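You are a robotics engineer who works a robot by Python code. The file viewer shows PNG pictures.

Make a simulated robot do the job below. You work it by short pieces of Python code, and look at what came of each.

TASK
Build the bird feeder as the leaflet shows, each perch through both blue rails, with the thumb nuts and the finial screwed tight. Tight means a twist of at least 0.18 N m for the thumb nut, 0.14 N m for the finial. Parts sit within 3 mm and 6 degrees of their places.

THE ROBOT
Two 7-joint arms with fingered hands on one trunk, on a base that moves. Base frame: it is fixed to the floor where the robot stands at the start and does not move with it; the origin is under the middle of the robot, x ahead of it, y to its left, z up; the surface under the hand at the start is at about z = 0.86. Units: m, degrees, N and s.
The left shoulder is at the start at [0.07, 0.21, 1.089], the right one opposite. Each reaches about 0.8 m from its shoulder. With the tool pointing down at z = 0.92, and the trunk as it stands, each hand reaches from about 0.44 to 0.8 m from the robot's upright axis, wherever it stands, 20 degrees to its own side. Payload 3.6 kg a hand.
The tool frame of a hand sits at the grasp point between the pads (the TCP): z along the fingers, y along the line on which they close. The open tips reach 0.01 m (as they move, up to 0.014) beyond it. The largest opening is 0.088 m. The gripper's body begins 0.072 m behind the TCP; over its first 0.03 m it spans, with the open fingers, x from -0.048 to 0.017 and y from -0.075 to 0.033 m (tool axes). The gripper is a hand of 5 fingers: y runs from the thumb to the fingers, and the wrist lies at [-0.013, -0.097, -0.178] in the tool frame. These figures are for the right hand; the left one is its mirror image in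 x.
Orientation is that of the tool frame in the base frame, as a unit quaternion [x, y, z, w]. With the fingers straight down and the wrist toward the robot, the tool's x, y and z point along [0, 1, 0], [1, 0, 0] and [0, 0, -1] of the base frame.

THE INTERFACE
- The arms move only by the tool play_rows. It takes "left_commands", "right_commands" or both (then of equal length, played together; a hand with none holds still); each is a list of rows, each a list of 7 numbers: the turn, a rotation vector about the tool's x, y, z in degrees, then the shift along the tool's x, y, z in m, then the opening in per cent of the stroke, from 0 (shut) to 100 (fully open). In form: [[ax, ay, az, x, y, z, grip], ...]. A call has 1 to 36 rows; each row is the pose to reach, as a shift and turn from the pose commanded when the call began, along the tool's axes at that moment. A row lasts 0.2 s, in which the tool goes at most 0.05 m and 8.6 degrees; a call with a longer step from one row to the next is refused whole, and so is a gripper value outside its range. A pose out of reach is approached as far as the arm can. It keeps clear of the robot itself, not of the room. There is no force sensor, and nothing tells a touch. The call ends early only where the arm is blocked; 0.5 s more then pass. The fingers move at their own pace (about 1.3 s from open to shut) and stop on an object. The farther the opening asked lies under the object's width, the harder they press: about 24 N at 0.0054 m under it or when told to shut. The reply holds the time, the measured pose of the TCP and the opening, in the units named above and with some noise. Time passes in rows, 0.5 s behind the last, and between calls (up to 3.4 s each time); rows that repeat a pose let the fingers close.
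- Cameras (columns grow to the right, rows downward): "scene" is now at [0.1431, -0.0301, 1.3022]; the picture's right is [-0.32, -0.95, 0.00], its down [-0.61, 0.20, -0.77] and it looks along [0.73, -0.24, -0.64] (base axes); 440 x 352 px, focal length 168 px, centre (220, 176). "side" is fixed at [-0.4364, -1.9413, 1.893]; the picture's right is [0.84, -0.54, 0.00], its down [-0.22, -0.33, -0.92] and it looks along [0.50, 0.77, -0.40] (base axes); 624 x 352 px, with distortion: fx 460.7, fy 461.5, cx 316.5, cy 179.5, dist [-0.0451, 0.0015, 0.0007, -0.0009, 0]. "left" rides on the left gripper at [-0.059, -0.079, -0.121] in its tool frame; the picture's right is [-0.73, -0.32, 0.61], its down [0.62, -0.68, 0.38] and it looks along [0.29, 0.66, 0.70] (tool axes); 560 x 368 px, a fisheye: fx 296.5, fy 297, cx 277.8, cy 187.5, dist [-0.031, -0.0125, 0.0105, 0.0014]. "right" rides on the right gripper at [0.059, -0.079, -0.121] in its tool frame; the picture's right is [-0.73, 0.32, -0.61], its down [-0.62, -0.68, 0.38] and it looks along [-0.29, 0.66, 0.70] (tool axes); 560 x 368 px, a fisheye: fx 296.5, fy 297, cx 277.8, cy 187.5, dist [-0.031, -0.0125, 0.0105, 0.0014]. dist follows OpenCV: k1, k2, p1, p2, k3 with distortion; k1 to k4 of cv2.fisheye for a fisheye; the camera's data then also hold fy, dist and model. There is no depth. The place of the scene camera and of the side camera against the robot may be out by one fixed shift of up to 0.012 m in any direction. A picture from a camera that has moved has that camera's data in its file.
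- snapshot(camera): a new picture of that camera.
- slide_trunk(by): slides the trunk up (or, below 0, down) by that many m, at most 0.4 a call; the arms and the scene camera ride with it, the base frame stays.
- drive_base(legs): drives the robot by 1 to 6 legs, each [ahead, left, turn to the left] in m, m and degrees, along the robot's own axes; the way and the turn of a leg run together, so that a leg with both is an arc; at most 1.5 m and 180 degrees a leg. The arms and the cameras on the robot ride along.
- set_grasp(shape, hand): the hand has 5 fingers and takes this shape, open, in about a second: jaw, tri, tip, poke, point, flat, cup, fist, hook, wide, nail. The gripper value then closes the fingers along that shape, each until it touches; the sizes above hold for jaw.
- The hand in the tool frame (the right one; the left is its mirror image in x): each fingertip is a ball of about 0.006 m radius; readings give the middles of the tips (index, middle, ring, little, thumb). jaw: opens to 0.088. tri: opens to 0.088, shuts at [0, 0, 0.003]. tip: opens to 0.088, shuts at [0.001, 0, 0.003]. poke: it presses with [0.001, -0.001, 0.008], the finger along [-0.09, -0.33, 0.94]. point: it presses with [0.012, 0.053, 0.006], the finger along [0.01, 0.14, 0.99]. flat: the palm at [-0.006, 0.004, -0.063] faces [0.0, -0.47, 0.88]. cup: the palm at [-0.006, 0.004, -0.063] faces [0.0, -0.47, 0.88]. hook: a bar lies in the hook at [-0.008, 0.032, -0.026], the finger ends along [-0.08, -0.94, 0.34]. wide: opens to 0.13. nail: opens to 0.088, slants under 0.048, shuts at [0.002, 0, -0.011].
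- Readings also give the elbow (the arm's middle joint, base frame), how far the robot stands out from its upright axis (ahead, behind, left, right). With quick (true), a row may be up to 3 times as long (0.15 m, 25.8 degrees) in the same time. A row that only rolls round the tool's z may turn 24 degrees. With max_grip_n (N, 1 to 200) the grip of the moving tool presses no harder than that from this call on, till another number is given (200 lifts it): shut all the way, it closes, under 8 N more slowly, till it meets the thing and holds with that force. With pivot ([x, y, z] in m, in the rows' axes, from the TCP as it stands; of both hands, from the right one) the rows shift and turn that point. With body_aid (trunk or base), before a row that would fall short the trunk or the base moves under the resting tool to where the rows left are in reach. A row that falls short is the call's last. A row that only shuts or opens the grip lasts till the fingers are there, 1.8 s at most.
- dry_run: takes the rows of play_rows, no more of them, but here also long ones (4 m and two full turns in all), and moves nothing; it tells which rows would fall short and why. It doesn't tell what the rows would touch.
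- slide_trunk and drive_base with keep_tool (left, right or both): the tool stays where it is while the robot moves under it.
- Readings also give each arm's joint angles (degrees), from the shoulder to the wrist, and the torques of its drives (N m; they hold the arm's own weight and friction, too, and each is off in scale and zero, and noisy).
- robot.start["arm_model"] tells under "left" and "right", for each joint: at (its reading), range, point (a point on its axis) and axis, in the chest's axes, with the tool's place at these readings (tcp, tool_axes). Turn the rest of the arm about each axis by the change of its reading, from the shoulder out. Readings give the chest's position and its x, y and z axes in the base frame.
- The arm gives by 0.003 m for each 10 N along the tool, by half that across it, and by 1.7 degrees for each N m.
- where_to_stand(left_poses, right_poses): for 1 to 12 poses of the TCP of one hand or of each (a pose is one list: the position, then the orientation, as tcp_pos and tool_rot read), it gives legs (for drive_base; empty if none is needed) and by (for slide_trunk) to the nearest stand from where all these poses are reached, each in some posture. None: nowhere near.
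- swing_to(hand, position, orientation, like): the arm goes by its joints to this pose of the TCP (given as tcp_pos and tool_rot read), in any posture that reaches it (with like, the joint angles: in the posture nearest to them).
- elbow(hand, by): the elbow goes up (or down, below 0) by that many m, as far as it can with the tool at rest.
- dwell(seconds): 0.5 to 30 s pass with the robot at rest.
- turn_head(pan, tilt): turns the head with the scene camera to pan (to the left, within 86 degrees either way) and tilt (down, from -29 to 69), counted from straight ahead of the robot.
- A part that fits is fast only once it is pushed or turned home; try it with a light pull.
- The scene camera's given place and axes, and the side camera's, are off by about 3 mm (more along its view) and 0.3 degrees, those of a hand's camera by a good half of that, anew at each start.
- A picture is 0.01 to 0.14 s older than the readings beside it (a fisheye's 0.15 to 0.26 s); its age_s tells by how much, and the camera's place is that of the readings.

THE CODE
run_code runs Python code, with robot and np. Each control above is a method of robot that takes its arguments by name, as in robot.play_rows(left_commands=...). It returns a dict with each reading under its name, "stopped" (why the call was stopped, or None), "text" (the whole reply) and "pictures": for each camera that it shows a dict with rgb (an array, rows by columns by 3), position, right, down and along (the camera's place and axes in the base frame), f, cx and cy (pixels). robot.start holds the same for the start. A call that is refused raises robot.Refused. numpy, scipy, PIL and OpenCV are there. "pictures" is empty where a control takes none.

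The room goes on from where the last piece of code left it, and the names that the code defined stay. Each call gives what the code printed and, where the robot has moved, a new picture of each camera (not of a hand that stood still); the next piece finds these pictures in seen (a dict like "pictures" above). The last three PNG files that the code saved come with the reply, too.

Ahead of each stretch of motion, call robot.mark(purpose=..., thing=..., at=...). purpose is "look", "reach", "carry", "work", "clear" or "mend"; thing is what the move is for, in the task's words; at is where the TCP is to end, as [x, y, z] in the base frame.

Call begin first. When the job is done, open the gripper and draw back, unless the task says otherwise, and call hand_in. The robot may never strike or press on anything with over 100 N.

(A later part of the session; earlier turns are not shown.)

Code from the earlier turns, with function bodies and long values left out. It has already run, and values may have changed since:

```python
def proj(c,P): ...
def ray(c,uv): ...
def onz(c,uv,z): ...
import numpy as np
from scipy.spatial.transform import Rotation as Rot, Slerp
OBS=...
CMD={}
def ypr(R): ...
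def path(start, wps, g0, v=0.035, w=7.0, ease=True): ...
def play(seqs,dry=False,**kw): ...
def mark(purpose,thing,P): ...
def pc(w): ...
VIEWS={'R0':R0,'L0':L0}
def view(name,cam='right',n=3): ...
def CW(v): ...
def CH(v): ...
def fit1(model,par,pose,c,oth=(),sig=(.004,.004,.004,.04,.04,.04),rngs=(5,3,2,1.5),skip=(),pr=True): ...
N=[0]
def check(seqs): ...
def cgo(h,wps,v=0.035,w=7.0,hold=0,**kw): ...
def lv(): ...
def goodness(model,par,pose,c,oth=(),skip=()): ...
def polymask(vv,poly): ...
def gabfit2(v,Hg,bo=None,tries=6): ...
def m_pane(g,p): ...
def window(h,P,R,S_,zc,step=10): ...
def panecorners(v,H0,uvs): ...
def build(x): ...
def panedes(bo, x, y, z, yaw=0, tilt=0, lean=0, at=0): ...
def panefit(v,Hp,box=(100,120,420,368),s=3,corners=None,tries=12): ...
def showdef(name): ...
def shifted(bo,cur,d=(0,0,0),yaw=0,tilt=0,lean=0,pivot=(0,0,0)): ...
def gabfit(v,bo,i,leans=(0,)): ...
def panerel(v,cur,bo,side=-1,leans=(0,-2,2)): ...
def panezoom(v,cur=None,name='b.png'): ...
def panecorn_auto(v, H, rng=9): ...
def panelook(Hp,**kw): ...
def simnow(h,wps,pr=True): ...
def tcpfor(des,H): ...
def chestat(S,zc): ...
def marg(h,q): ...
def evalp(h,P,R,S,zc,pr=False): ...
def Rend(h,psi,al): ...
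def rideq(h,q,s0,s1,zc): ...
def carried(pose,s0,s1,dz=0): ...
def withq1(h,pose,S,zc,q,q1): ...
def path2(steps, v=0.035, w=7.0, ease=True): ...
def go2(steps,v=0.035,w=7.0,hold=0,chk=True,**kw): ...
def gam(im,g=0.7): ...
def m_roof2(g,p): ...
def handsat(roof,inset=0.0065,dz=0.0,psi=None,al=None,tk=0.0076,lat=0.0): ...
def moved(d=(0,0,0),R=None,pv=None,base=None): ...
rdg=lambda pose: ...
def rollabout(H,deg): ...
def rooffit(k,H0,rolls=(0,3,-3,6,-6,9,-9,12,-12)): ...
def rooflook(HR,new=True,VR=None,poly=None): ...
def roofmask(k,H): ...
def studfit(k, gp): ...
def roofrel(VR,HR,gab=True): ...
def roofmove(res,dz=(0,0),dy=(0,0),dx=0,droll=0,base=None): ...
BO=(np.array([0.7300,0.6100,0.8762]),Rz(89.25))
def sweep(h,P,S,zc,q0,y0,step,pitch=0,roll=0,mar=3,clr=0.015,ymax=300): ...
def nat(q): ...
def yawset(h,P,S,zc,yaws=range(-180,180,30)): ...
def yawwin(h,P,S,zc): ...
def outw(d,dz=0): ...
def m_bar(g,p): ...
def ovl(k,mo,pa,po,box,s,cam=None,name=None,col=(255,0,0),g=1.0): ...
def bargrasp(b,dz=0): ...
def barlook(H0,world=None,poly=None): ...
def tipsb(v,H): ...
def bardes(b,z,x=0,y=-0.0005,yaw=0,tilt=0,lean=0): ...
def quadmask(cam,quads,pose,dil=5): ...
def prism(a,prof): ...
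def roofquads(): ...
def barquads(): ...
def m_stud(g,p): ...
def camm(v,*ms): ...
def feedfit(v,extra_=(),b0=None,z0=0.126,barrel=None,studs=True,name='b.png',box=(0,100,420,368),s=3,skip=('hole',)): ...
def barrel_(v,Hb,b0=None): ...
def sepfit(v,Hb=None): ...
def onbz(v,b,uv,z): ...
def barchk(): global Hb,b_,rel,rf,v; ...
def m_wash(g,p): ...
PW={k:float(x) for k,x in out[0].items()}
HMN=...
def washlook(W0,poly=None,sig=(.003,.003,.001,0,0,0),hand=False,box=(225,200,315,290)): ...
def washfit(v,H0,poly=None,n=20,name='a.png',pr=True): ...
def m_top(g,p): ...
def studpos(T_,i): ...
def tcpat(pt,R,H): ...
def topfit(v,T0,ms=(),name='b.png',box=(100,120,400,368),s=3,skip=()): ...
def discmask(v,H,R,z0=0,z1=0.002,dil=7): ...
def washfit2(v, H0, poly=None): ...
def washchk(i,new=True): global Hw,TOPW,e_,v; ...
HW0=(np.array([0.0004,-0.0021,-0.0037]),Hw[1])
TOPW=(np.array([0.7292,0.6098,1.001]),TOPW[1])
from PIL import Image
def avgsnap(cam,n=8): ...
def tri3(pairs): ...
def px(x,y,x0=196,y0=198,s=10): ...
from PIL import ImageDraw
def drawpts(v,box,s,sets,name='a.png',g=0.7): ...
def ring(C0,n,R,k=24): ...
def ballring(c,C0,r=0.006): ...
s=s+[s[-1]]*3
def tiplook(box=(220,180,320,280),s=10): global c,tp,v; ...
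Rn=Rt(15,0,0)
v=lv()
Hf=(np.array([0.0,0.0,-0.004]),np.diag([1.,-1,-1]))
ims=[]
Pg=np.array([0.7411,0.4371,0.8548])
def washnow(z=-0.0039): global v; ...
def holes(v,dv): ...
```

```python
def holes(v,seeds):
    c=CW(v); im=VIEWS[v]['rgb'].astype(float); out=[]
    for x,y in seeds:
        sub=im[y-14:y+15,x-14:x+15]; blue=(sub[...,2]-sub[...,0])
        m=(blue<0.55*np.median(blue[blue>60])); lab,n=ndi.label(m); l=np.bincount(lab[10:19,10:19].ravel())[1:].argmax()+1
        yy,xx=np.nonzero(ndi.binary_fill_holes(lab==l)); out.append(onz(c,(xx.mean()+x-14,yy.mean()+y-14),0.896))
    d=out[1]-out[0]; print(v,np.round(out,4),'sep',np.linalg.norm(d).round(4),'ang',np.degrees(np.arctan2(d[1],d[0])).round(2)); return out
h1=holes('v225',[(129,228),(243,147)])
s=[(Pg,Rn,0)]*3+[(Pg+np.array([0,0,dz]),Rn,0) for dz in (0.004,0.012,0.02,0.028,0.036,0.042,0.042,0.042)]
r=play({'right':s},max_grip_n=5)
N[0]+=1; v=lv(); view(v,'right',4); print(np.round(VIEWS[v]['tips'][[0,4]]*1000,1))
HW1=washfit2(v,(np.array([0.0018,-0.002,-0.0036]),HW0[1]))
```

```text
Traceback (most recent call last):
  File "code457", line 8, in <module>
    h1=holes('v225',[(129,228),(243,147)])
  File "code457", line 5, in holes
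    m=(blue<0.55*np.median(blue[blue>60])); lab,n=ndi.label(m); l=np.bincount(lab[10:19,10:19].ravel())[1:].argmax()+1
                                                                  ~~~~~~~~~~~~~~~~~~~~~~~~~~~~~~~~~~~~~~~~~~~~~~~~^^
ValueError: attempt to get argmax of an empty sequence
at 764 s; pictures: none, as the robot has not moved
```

```python
def holes(v,seeds):
    c=CW(v); im=VIEWS[v]['rgb'].astype(float); out=[]
    for x,y in seeds:
        sub=im[y-14:y+15,x-14:x+15,2]
        m=(sub<0.75*np.percentile(sub,60)); lab,n=ndi.label(m); l=np.bincount(lab[10:19,10:19].ravel())[1:].argmax()+1
        yy,xx=np.nonzero(ndi.binary_fill_holes(lab==l)); out.append(onz(c,(xx.mean()+x-14,yy.mean()+y-14),0.896))
    d=out[1]-out[0]; print(v,np.round(out,4),'sep',np.linalg.norm(d).round(4),'ang',np.degrees(np.arctan2(d[1],d[0])).round(2)); return out
h0=holes('v215',[(128,230),(229,168)]); h1=holes('v225',[(129,228),(243,147)]); h2=holes('v226',[(152,190),(285,106)]); h3=holes('v221',[(166,281),(245,150)])
print(TOPW[0],ypr(TOPW[1]),studpos(TOPW,0))
```

```text
v215 [[0.6873 0.4694 0.896 ]
 [0.7673 0.4687 0.896 ]] sep 0.08 ang -0.5
v225 [[0.6887 0.4864 0.896 ]
 [0.7692 0.4857 0.896 ]] sep 0.0804 ang -0.49
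v226 [[0.6863 0.4864 0.896 ]
 [0.7665 0.4858 0.896 ]] sep 0.0802 ang -0.48
v221 [[0.687  0.4859 0.896 ]
 [0.7674 0.4853 0.896 ]] sep 0.0804 ang -0.44
[0.72717128 0.60866471 1.00060558] [179.39912579   0.505216   179.8570774 ] [0.7259931  0.53342665 1.02417429]
at 764 s; pictures: none, as the robot has not moved
```

```python
TOPW=(np.array([0.7280,0.6262,1.0008]),TOPW[1]); BO=(BO[0]+np.array([0,0.017,0]),BO[1])
OBS['feeder']=([0.655,0.527,0.8],[0.805,0.727,1.0])
s=[(Pg,Rn,0)]*3+[(Pg+np.array([0,0,dz]),Rn,0) for dz in (0.004,0.012,0.02,0.028,0.036,0.042,0.042,0.042)]
r=play({'right':s},max_grip_n=5)
N[0]+=1; v=lv(); view(v,'right',4); print(np.round(VIEWS[v]['tips'][[0,4]]*1000,1))
HW1=washfit2(v,(np.array([0.0018,-0.002,-0.0036]),HW0[1]))
```

```text
right P [0.7397 0.4359 0.8972] ypr [15.06  0.19 -0.12] err mm [-1.4 -1.2  0.4] open 0.0152 
   q [37.1, 65.5, -67.3, 77.3, 33.9, -38.2, 69.8] tq [9.53, 8.37, 5.23, 0.6, -0.2, 0.22, 0.1] elbow [0.487 0.205 1.224] clear {'leaf': 0.111, 'table': 0.117, 'feeder': 0.081}
   stand [ 0.028  0.417 45.2  ] chest z 1.3416 t 766.0
[[  3.1  12.1 -11.2]
 [  2.3 -15.1 -11.9]]
    v227 washer in tool [ 2.5 -1.9 -3.5] n [ 0.011  0.06  -0.998] good 0.94
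at 766 s; pictures: scene, right, side, a.png
```

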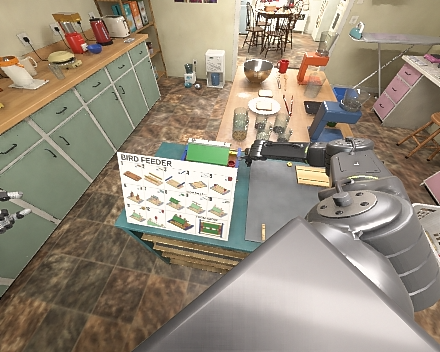

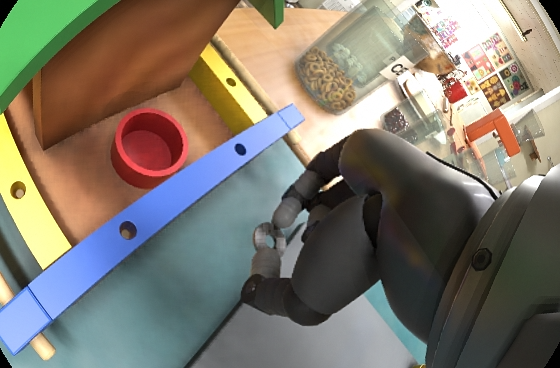

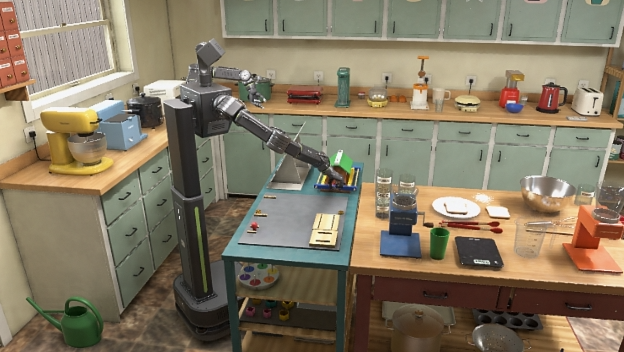

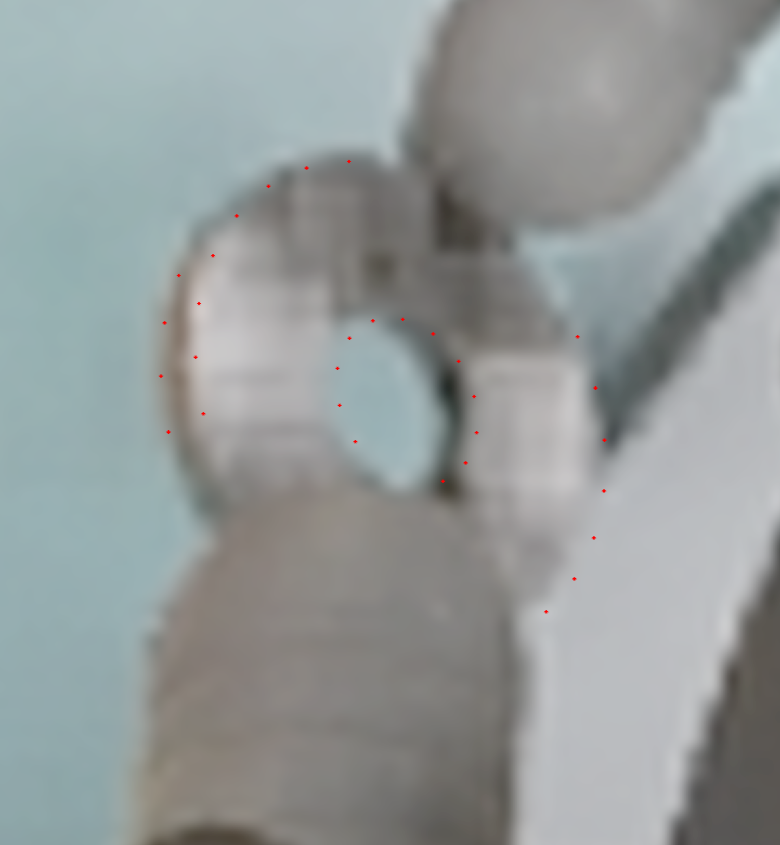

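```python
HW0=HW1
from scipy.interpolate import CubicSpline, PchipInterpolator
def smooth(P0,pts,R0,R1,g,vmax=0.02,n=None):
    # rounded path through pts with eased speed
    X=np.array([P0]+[np.array(p,float) for p in pts]); d=np.r_[0,np.cumsum(np.linalg.norm(np.diff(X,axis=0),axis=1))]
    f=PchipInterpolator(d,X); L=d[-1]; rv=Rot.from_matrix(R1@R0.T).as_rotvec()
    n=n or int(np.ceil(max(1.5*L/vmax,1.5*np.degrees(np.linalg.norm(rv))/8))); t=np.arange(1,n+1)/n; s=t*t*(3-2*t)
    return [(f(L*a),Rot.from_rotvec(rv*a).as_matrix()@R0,g) for a in s]
Pa=np.array([0.7305,0.5500,1.0280])
mark('carry','washer',Pa)
s=smooth(CMD['right'][0],[(0.737,0.452,0.97),(0.733,0.49,1.03),(0.731,0.535,1.040),Pa],Rn,Rn,0,0.022)
print(len(s)); s=s+[s[-1]]*3
assert check({'right':s}); r=play({'right':s})
washchk(0)
```

```text
15
right P [0.729  0.5501 1.0265] ypr [15.06  0.19 -0.12] err mm [-1.5  0.1 -1.5] open 0.0146 
   q [53.8, 60.2, -63.9, 87.9, 39.6, -64.1, 64.8] tq [11.4, 5.47, 5.21, 1.37, -0.41, 0.29, 0.11] elbow [0.511 0.249 1.247] clear {'leaf': 0.092, 'feeder': 0.117}
   stand [ 0.028  0.417 45.2  ] chest z 1.341 t 769.7
    v228 washer in tool [ 2.7 -2.  -3.4] n [-0.032  0.034 -0.999] good 0.83
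   top [0.7292 0.6261 1.0011] [89.41 -0.04  0.42] good 0.88
   washer from stud tip (u,v,z) [0.09 0.92 4.39]
at 770 s; pictures: scene, right, side, a.png, b.png
```

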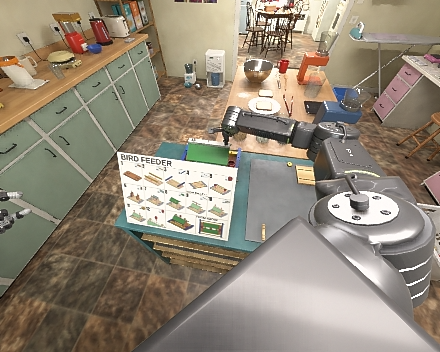

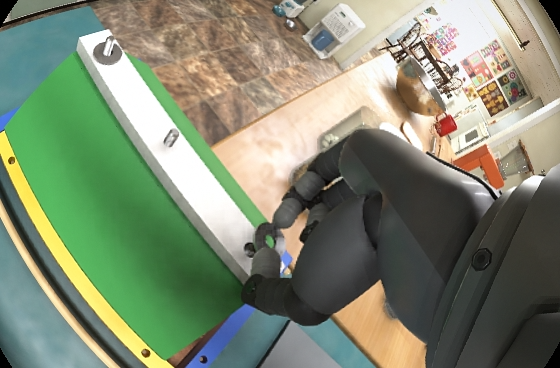

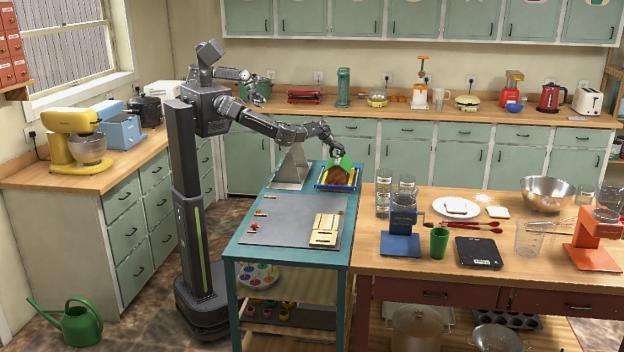

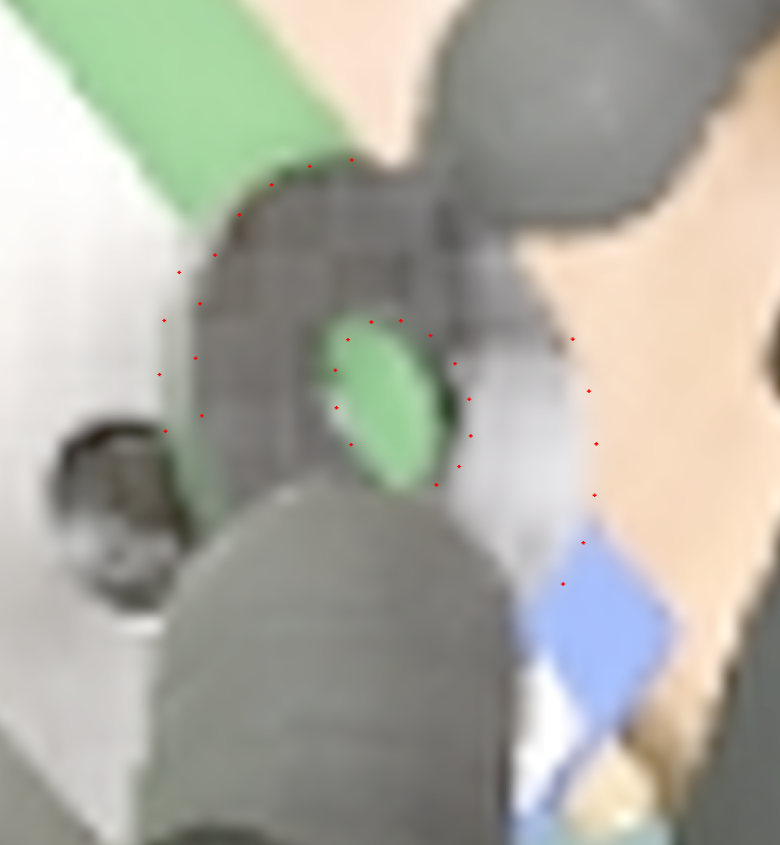

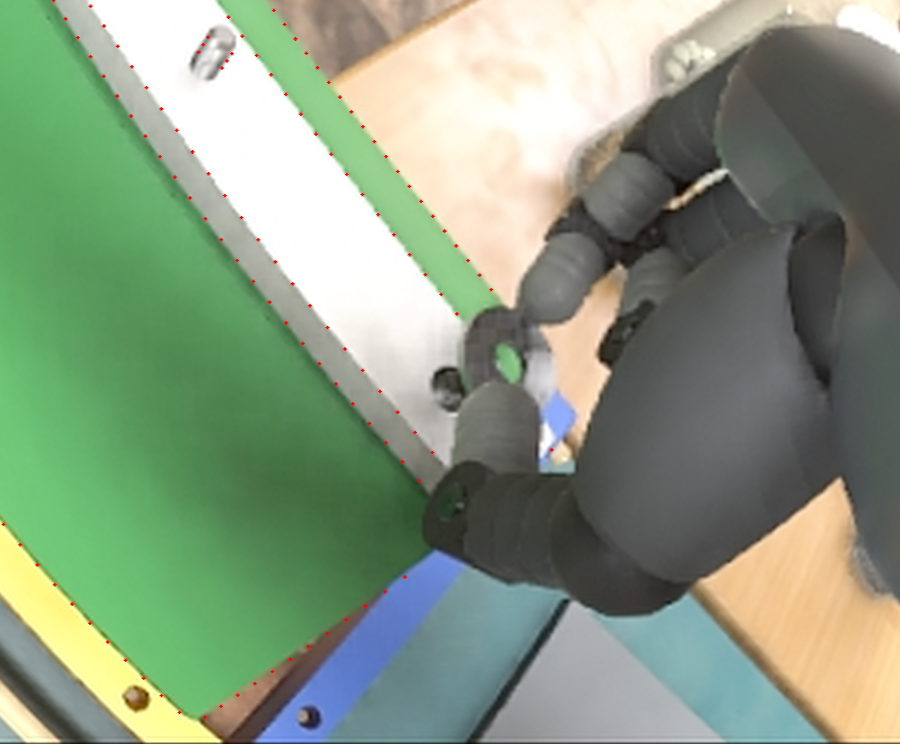

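```python
Pg=CMD['right'][0]+np.array([0,-0.0007,-0.0036])
r=cgo('right',[(Pg,Rn,0,0.002)],hold=3)
washchk(0)
```

```text
right P [0.7292 0.5492 1.0235] ypr [15.06  0.1  -0.06] err mm [-1.3 -0.1 -0.9] open 0.0146 
   q [53.5, 60.1, -64.0, 87.6, 39.4, -63.7, 64.9] tq [11.52, 5.47, 5.8, 1.32, -0.34, 0.22, 0.1] elbow [0.511 0.251 1.244] clear {'leaf': 0.091, 'feeder': 0.114}
   stand [ 0.028  0.417 45.2  ] chest z 1.3408 t 770.8
    v229 washer in tool [ 2.7 -2.  -3.4] n [-0.033  0.042 -0.999] good 0.83
   top [0.7286 0.6255 1.0017] [89.38 -0.06  0.41] good 0.88
   washer from stud tip (u,v,z) [0.6  1.55 0.76]
at 771 s; pictures: scene, right, side, a.png, b.png
```

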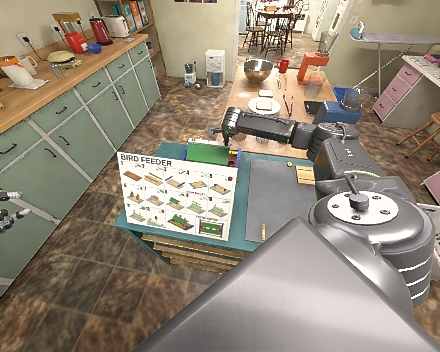

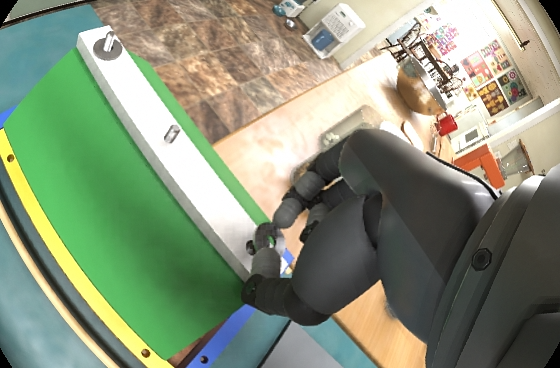

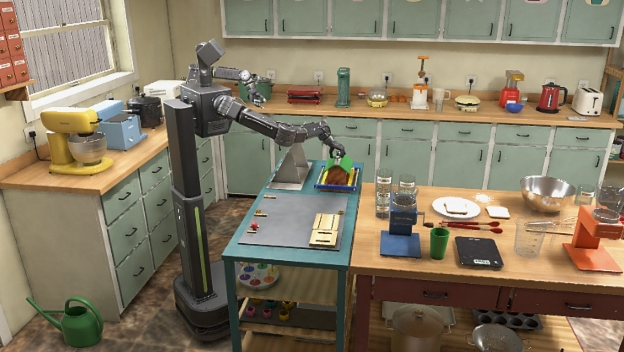

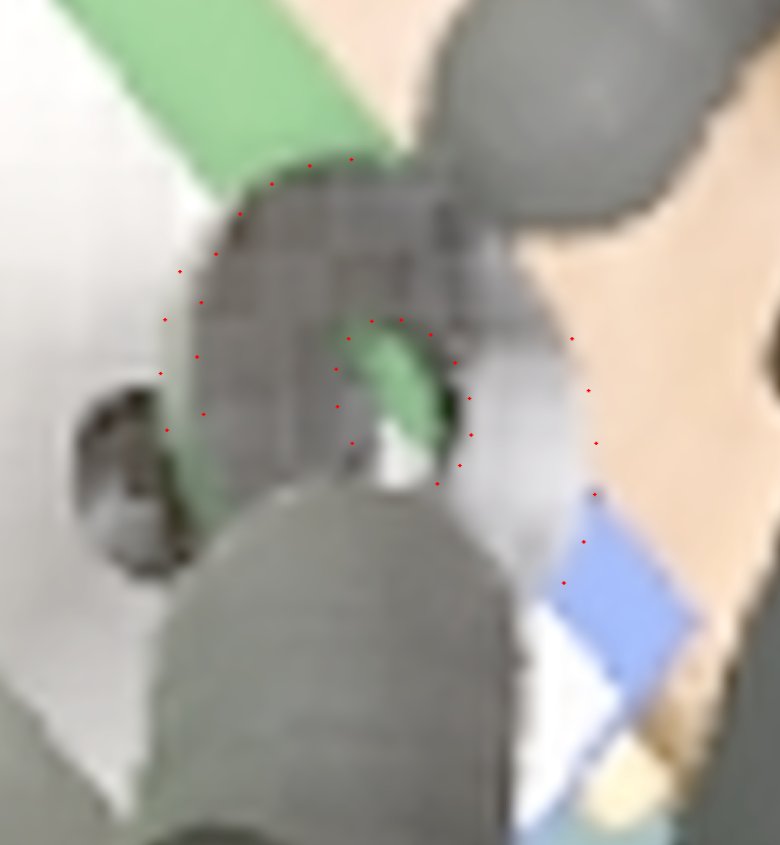

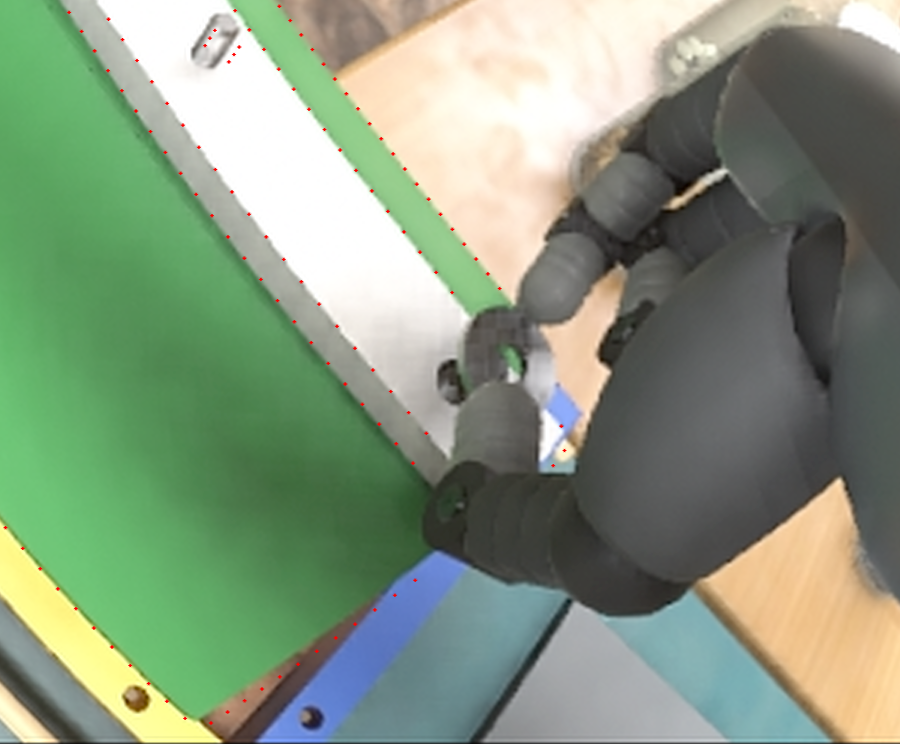

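```python
Pb=globals().get('PBAR',None); print(Pb)
def barhole(v,uv,zt):
    # centre of the bar's hole (top face) in the tool frame, at tool z = zt
    c=CH(v); d=ray(c,np.array(uv,float)); t=(zt-c['position'][2])/d[2]; return c['position']+t*d
def p13(x,y): return (240+x/13-0.5,210+y/13-0.5)
ims=[]
for k,uv,zt in [('v214',p13(124,481),0.0145),('v228',p13(131,512),0.0148),('v229',p13(156,482),0.0118)]:
    X=barhole(k,uv,zt); print(k,np.round(X*1000,2))
    cH=CH(k); up=np.array([0,0,-1.])
    sets=[(cH,ring(X,up,0.004,20),(255,0,0)),(cH,ring(X+up*0.012,up,0.003,20),(0,255,255)),(cH,ring(X+up*0.013,up,0.002,14),(255,255,0)),(cH,ring(X+up*0.006,up,0.003,20),(0,120,255))]
    drawpts(k,(240,222,280,262),16,sets,'c.png',0.6); ims.append(np.array(Image.open('c.png')))
Image.fromarray(np.hstack(ims)).save('c.png')
```

```text
{'a': 0.09782722029774354, 'w': 0.012120961430971631, 'h': 0.010716001255012497, 'hx': 0.07486328785553534, 'hr': 0.004079176030673938, 'sh': 0.011823403559507338, 'sr': 0.0026342206322201704}
v214 [ 3.34 -0.38 14.5 ]
v228 [ 2.31 -1.24 14.8 ]
v229 [ 3.12 -1.05 11.8 ]
at 771 s; pictures: c.png
```

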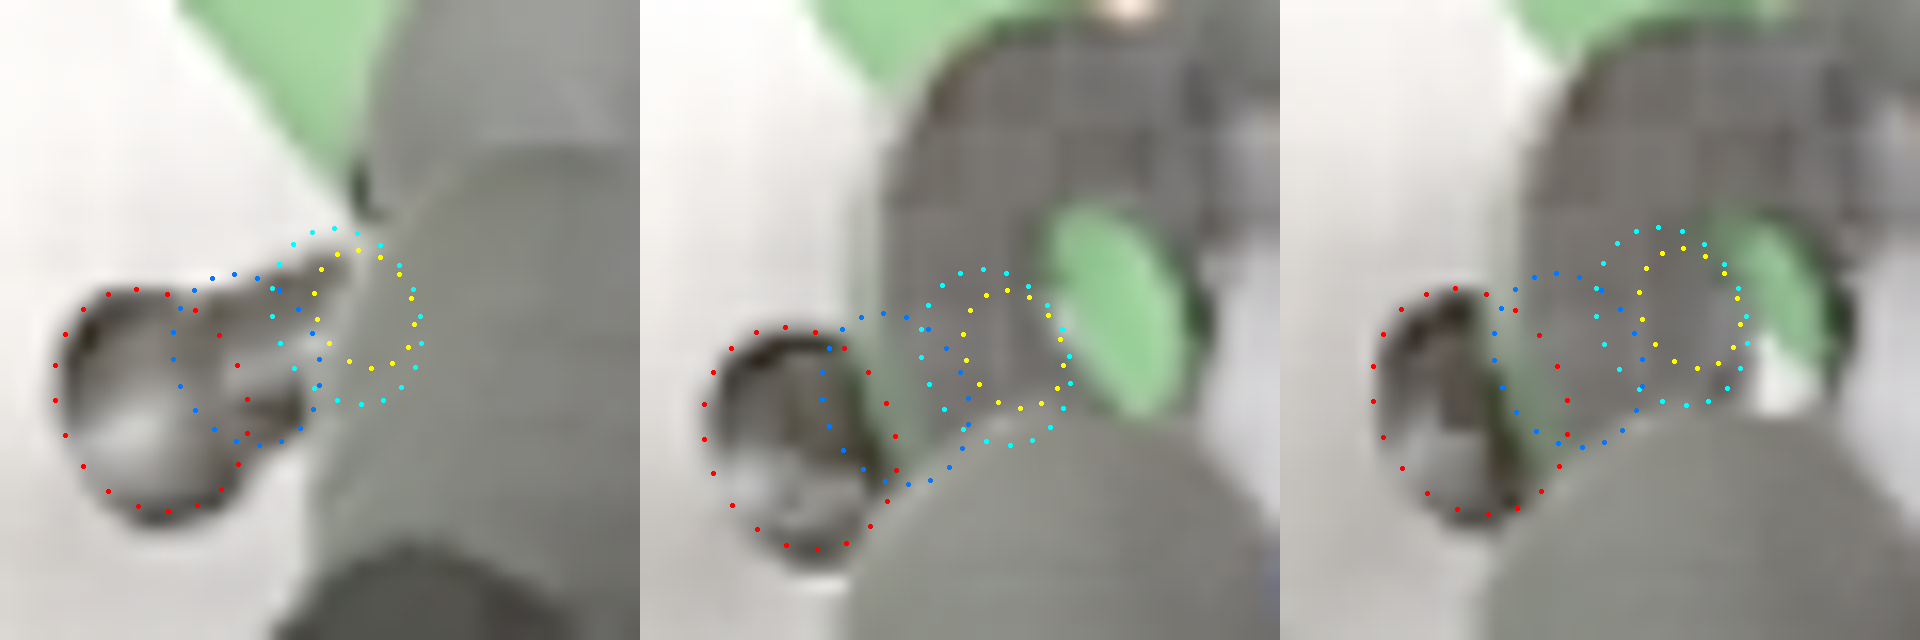

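```python
Pg=CMD['right'][0]+np.array([0.0003,0,-0.0050])
r=cgo('right',[(Pg,Rn,0,0.0018)],hold=3)
washchk(0)
```

```text
right P [0.7303 0.5476 1.0192] ypr [15.06  0.1  -0.06] err mm [-0.5 -1.7 -0.2] open 0.0142 
   q [53.0, 60.0, -64.0, 87.2, 39.1, -63.1, 65.0] tq [12.15, 5.23, 5.73, 1.56, -0.34, 0.26, 0.13] elbow [0.512 0.248 1.247] clear {'leaf': 0.089, 'feeder': 0.109}
   stand [ 0.028  0.417 45.2  ] chest z 1.3408 t 772.5
    v230 washer in tool [ 2.7 -3.  -3.3] n [-0.027  0.185 -0.982] good 0.53
   top [0.7292 0.6267 1.0005] [89.26 -0.12  0.42] good 0.89
   washer from stud tip (u,v,z) [ 0.03 -1.1  -3.66]
at 773 s; pictures: scene, right, side, a.png, b.png
```

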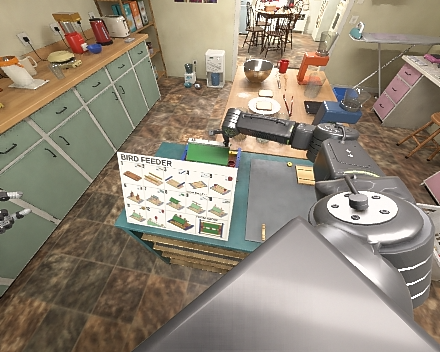

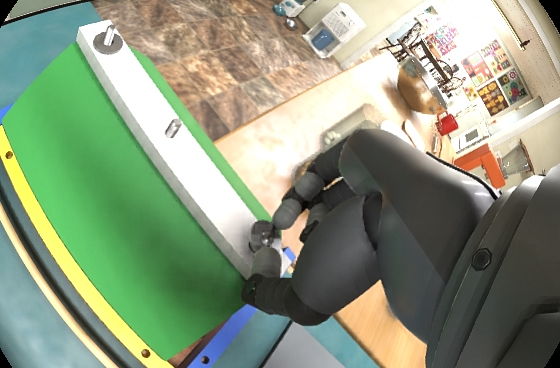

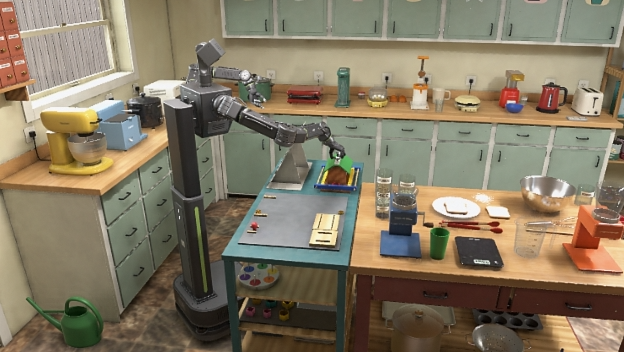

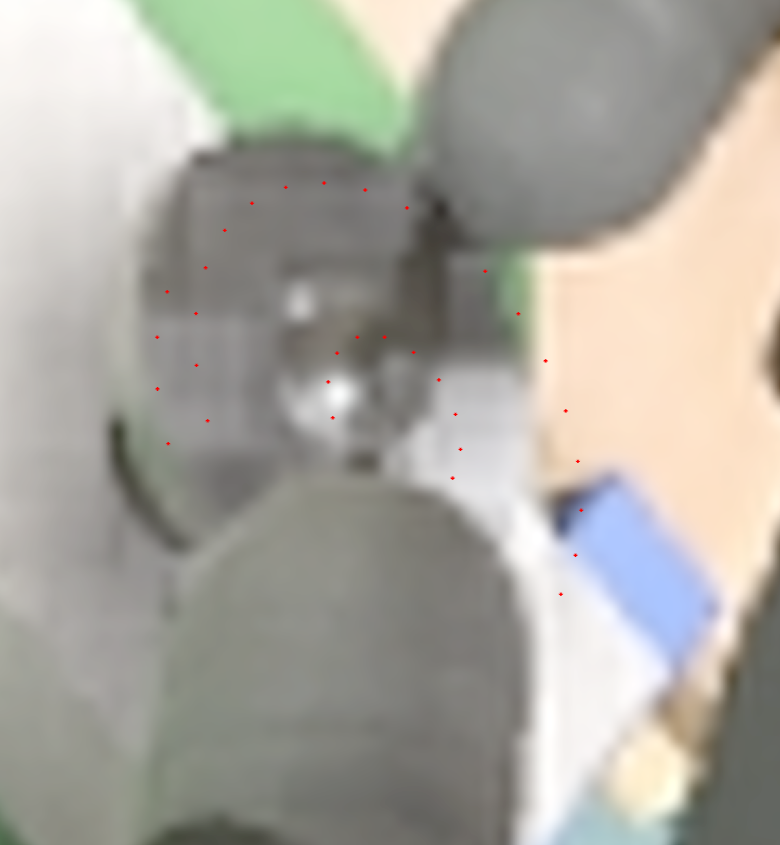

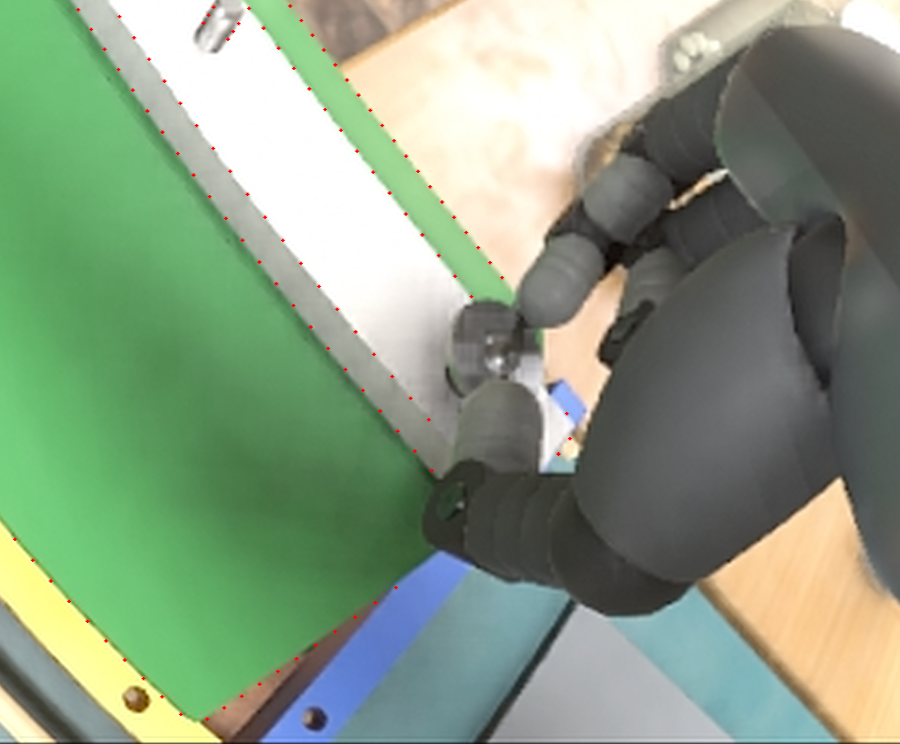

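```python
Pg=CMD['right'][0]+np.array([-0.0003,0.0012,-0.0090])
s=path(CMD['right'],[(Pg,Rn,0,0.003)],0); s+= [s[-1]]+[(Pg,Rn,pc(0.030))]*2
play({'right':s})
Pu=Pg+np.array([0,-0.004,0.036]); mark('clear','washer',Pu)
r=cgo('right',[(Pu,Rn,pc(0.030),0.014)],hold=3)
N[0]+=1; v=lv(); view(v,'right',4); print(v)
drawpts(v,(190,200,310,310),8,[])
```

```text
right P [0.7306 0.5492 1.0087] ypr [15.06  0.1  -0.06] err mm [ 0.1 -1.3 -1.7] open 0.0306 
   q [52.3, 59.2, -64.2, 86.1, 38.3, -62.0, 65.4] tq [11.89, 5.0, 5.42, 1.36, -0.39, 0.23, 0.16] elbow [0.509 0.252 1.242] clear {'leaf': 0.084, 'feeder': 0.1}
   stand [ 0.028  0.417 45.2  ] chest z 1.3408 t 775.3
right P [0.7295 0.5454 1.0447] ypr [15.06  0.1  -0.06] err mm [-1.  -1.1 -1.7] open 0.0306 
   q [54.5, 61.6, -62.4, 89.9, 40.9, -66.2, 63.6] tq [11.86, 4.62, 5.77, 1.42, -0.31, 0.25, 0.13] elbow [0.513 0.246 1.252] clear {'leaf': 0.104}
   stand [ 0.028  0.417 45.2  ] chest z 1.3408 t 777.0
v231
at 777 s; pictures: scene, right, side, a.png
```

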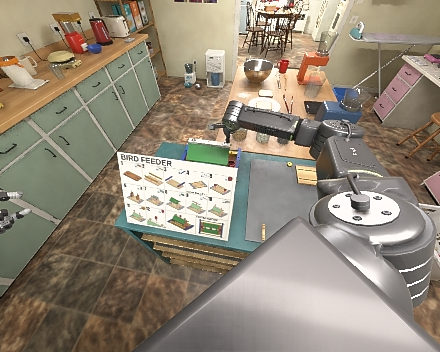

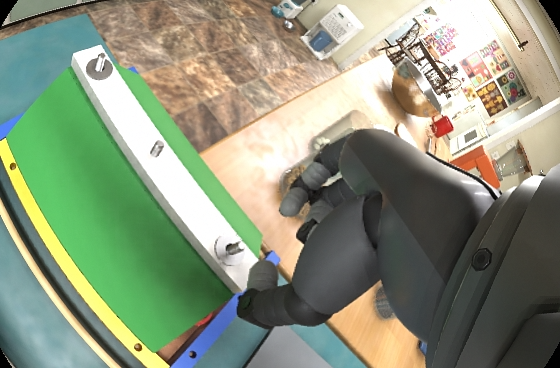

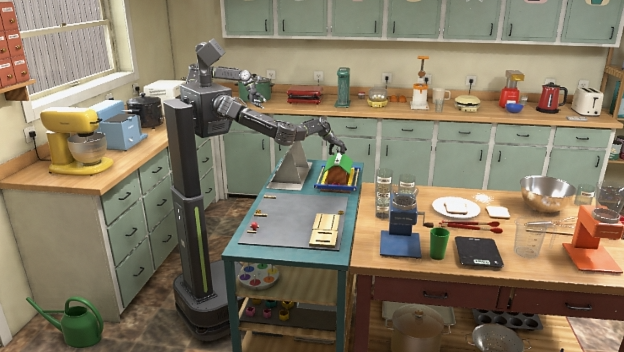

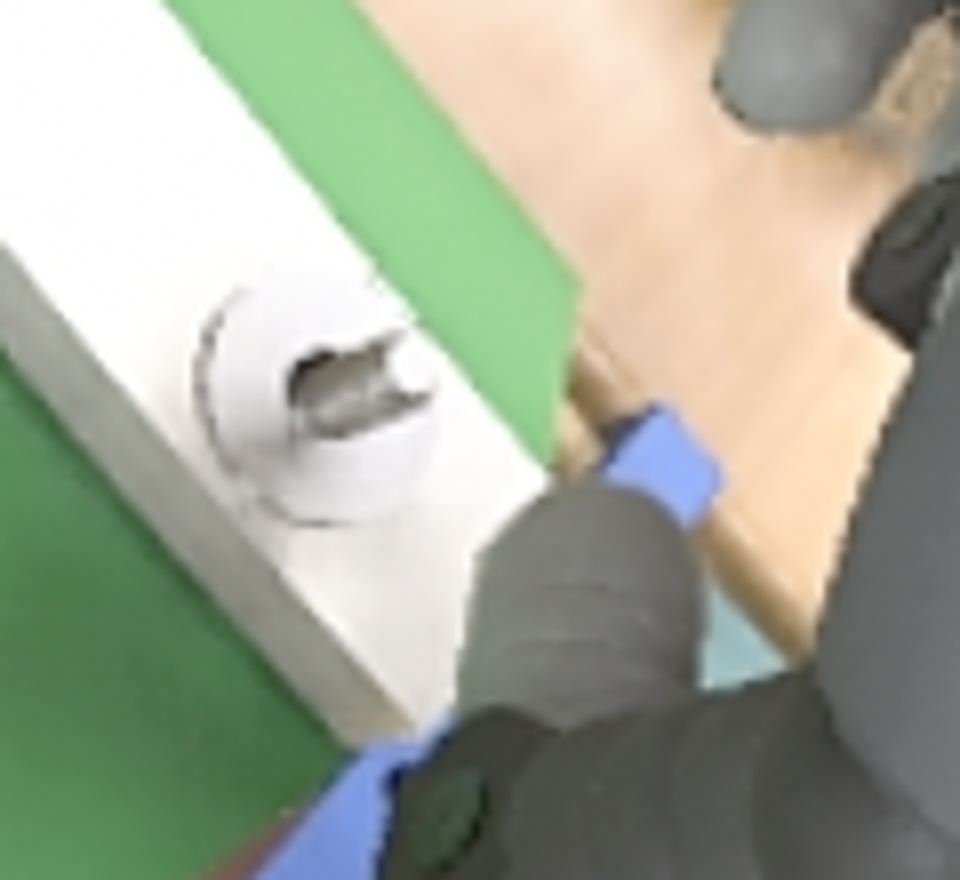

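```python
def best_views(P,n=8,half=0.022):
    L=[]
    for k in VIEWS:
        try:
            c=CW(k); uv=proj(c,np.array(P)); d=np.linalg.norm(np.array(P)-c['position'])
            if 30<uv[0]<530 and 25<uv[1]<343 and np.dot(np.array(P)-c['position'],c['along'])>0: L.append((d,k,uv))
        except Exception: pass
    L.sort(key=lambda a:a[0]); return L
def sheet(P,keys,name,half=0.024,S=330,cols=4):
    ims=[]
    for k in keys:
        c=CW(k); uv=proj(c,np.array(P)); d=np.linalg.norm(np.array(P)-c['position']); h=int(half/d*297*1.1)+1
        x,y=int(uv[0]),int(uv[1]); im=Image.fromarray(VIEWS[k]['rgb']).crop((x-h,y-h,x+h,y+h)).resize((S,S),Image.BICUBIC)
        ImageDraw.Draw(im).text((4,4),'%s d%.0f'%(k,d*1000),fill=(255,0,0)); ims.append(np.array(im))
    while len(ims)%cols: ims.append(np.zeros_like(ims[0]))
    Image.fromarray(np.vstack([np.hstack(ims[i:i+cols]) for i in range(0,len(ims),cols)])).save(name)
print([(k,round(d,3)) for d,k,uv in best_views((0.78,0.218,0.874))[:24]])
print([(k,round(d,3)) for d,k,uv in best_views((0.39,0.165,0.874))[:24]])
print([(k,round(d,3)) for d,k,uv in best_views((0.405,0.0,0.885))[:24]])
sheet((0.78,0.218,0.874),[k for d,k,uv in best_views((0.78,0.218,0.874))[:12]],'a.png')
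sheet((0.39,0.165,0.874),[k for d,k,uv in best_views((0.39,0.165,0.874))[:12]],'b.png')
sheet((0.405,0.0,0.885),[k for d,k,uv in best_views((0.405,0.0,0.885))[:12]],'c.png',half=0.035)
```

```text
[('v91', np.float64(0.217)), ('v140', np.float64(0.252)), ('v152', np.float64(0.254)), ('v194', np.float64(0.256)), ('v92', np.float64(0.261)), ('v93', np.float64(0.261)), ('v195', np.float64(0.264)), ('v41', np.float64(0.271)), ('v90', np.float64(0.273)), ('v42', np.float64(0.284)), ('v153', np.float64(0.284)), ('v139', np.float64(0.285)), ('v141', np.float64(0.286)), ('v176', np.float64(0.294)), ('v44', np.float64(0.297)), ('v47', np.float64(0.298)), ('v45', np.float64(0.3)), ('v43', np.float64(0.3)), ('v46', np.float64(0.301)), ('v48', np.float64(0.303)), ('v174', np.float64(0.308)), ('v178', np.float64(0.313)), ('v180', np.float64(0.313)), ('v50', np.float64(0.316))]
[('b1b', np.float64(0.119)), ('v106', np.float64(0.15)), ('b1a', np.float64(0.168)), ('v105', np.float64(0.198)), ('v176', np.float64(0.26)), ('v178', np.float64(0.277)), ('v180', np.float64(0.277)), ('v174', np.float64(0.283)), ('y2a', np.float64(0.365)), ('y2d', np.float64(0.375)), ('b2c', np.float64(0.397)), ('v172', np.float64(0.412)), ('sc', np.float64(0.708))]
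[('y2c', np.float64(0.173)), ('y2b', np.float64(0.187)), ('v106', np.float64(0.225)), ('v175', np.float64(0.23)), ('b2a', np.float64(0.236)), ('y2a', np.float64(0.239)), ('v177', np.float64(0.251)), ('v179', np.float64(0.251)), ('y2d', np.float64(0.252)), ('v173', np.float64(0.255)), ('v105', np.float64(0.258)), ('b2c', np.float64(0.268)), ('sc', np.float64(0.795))]
at 777 s; pictures: a.png, b.png, c.png
```

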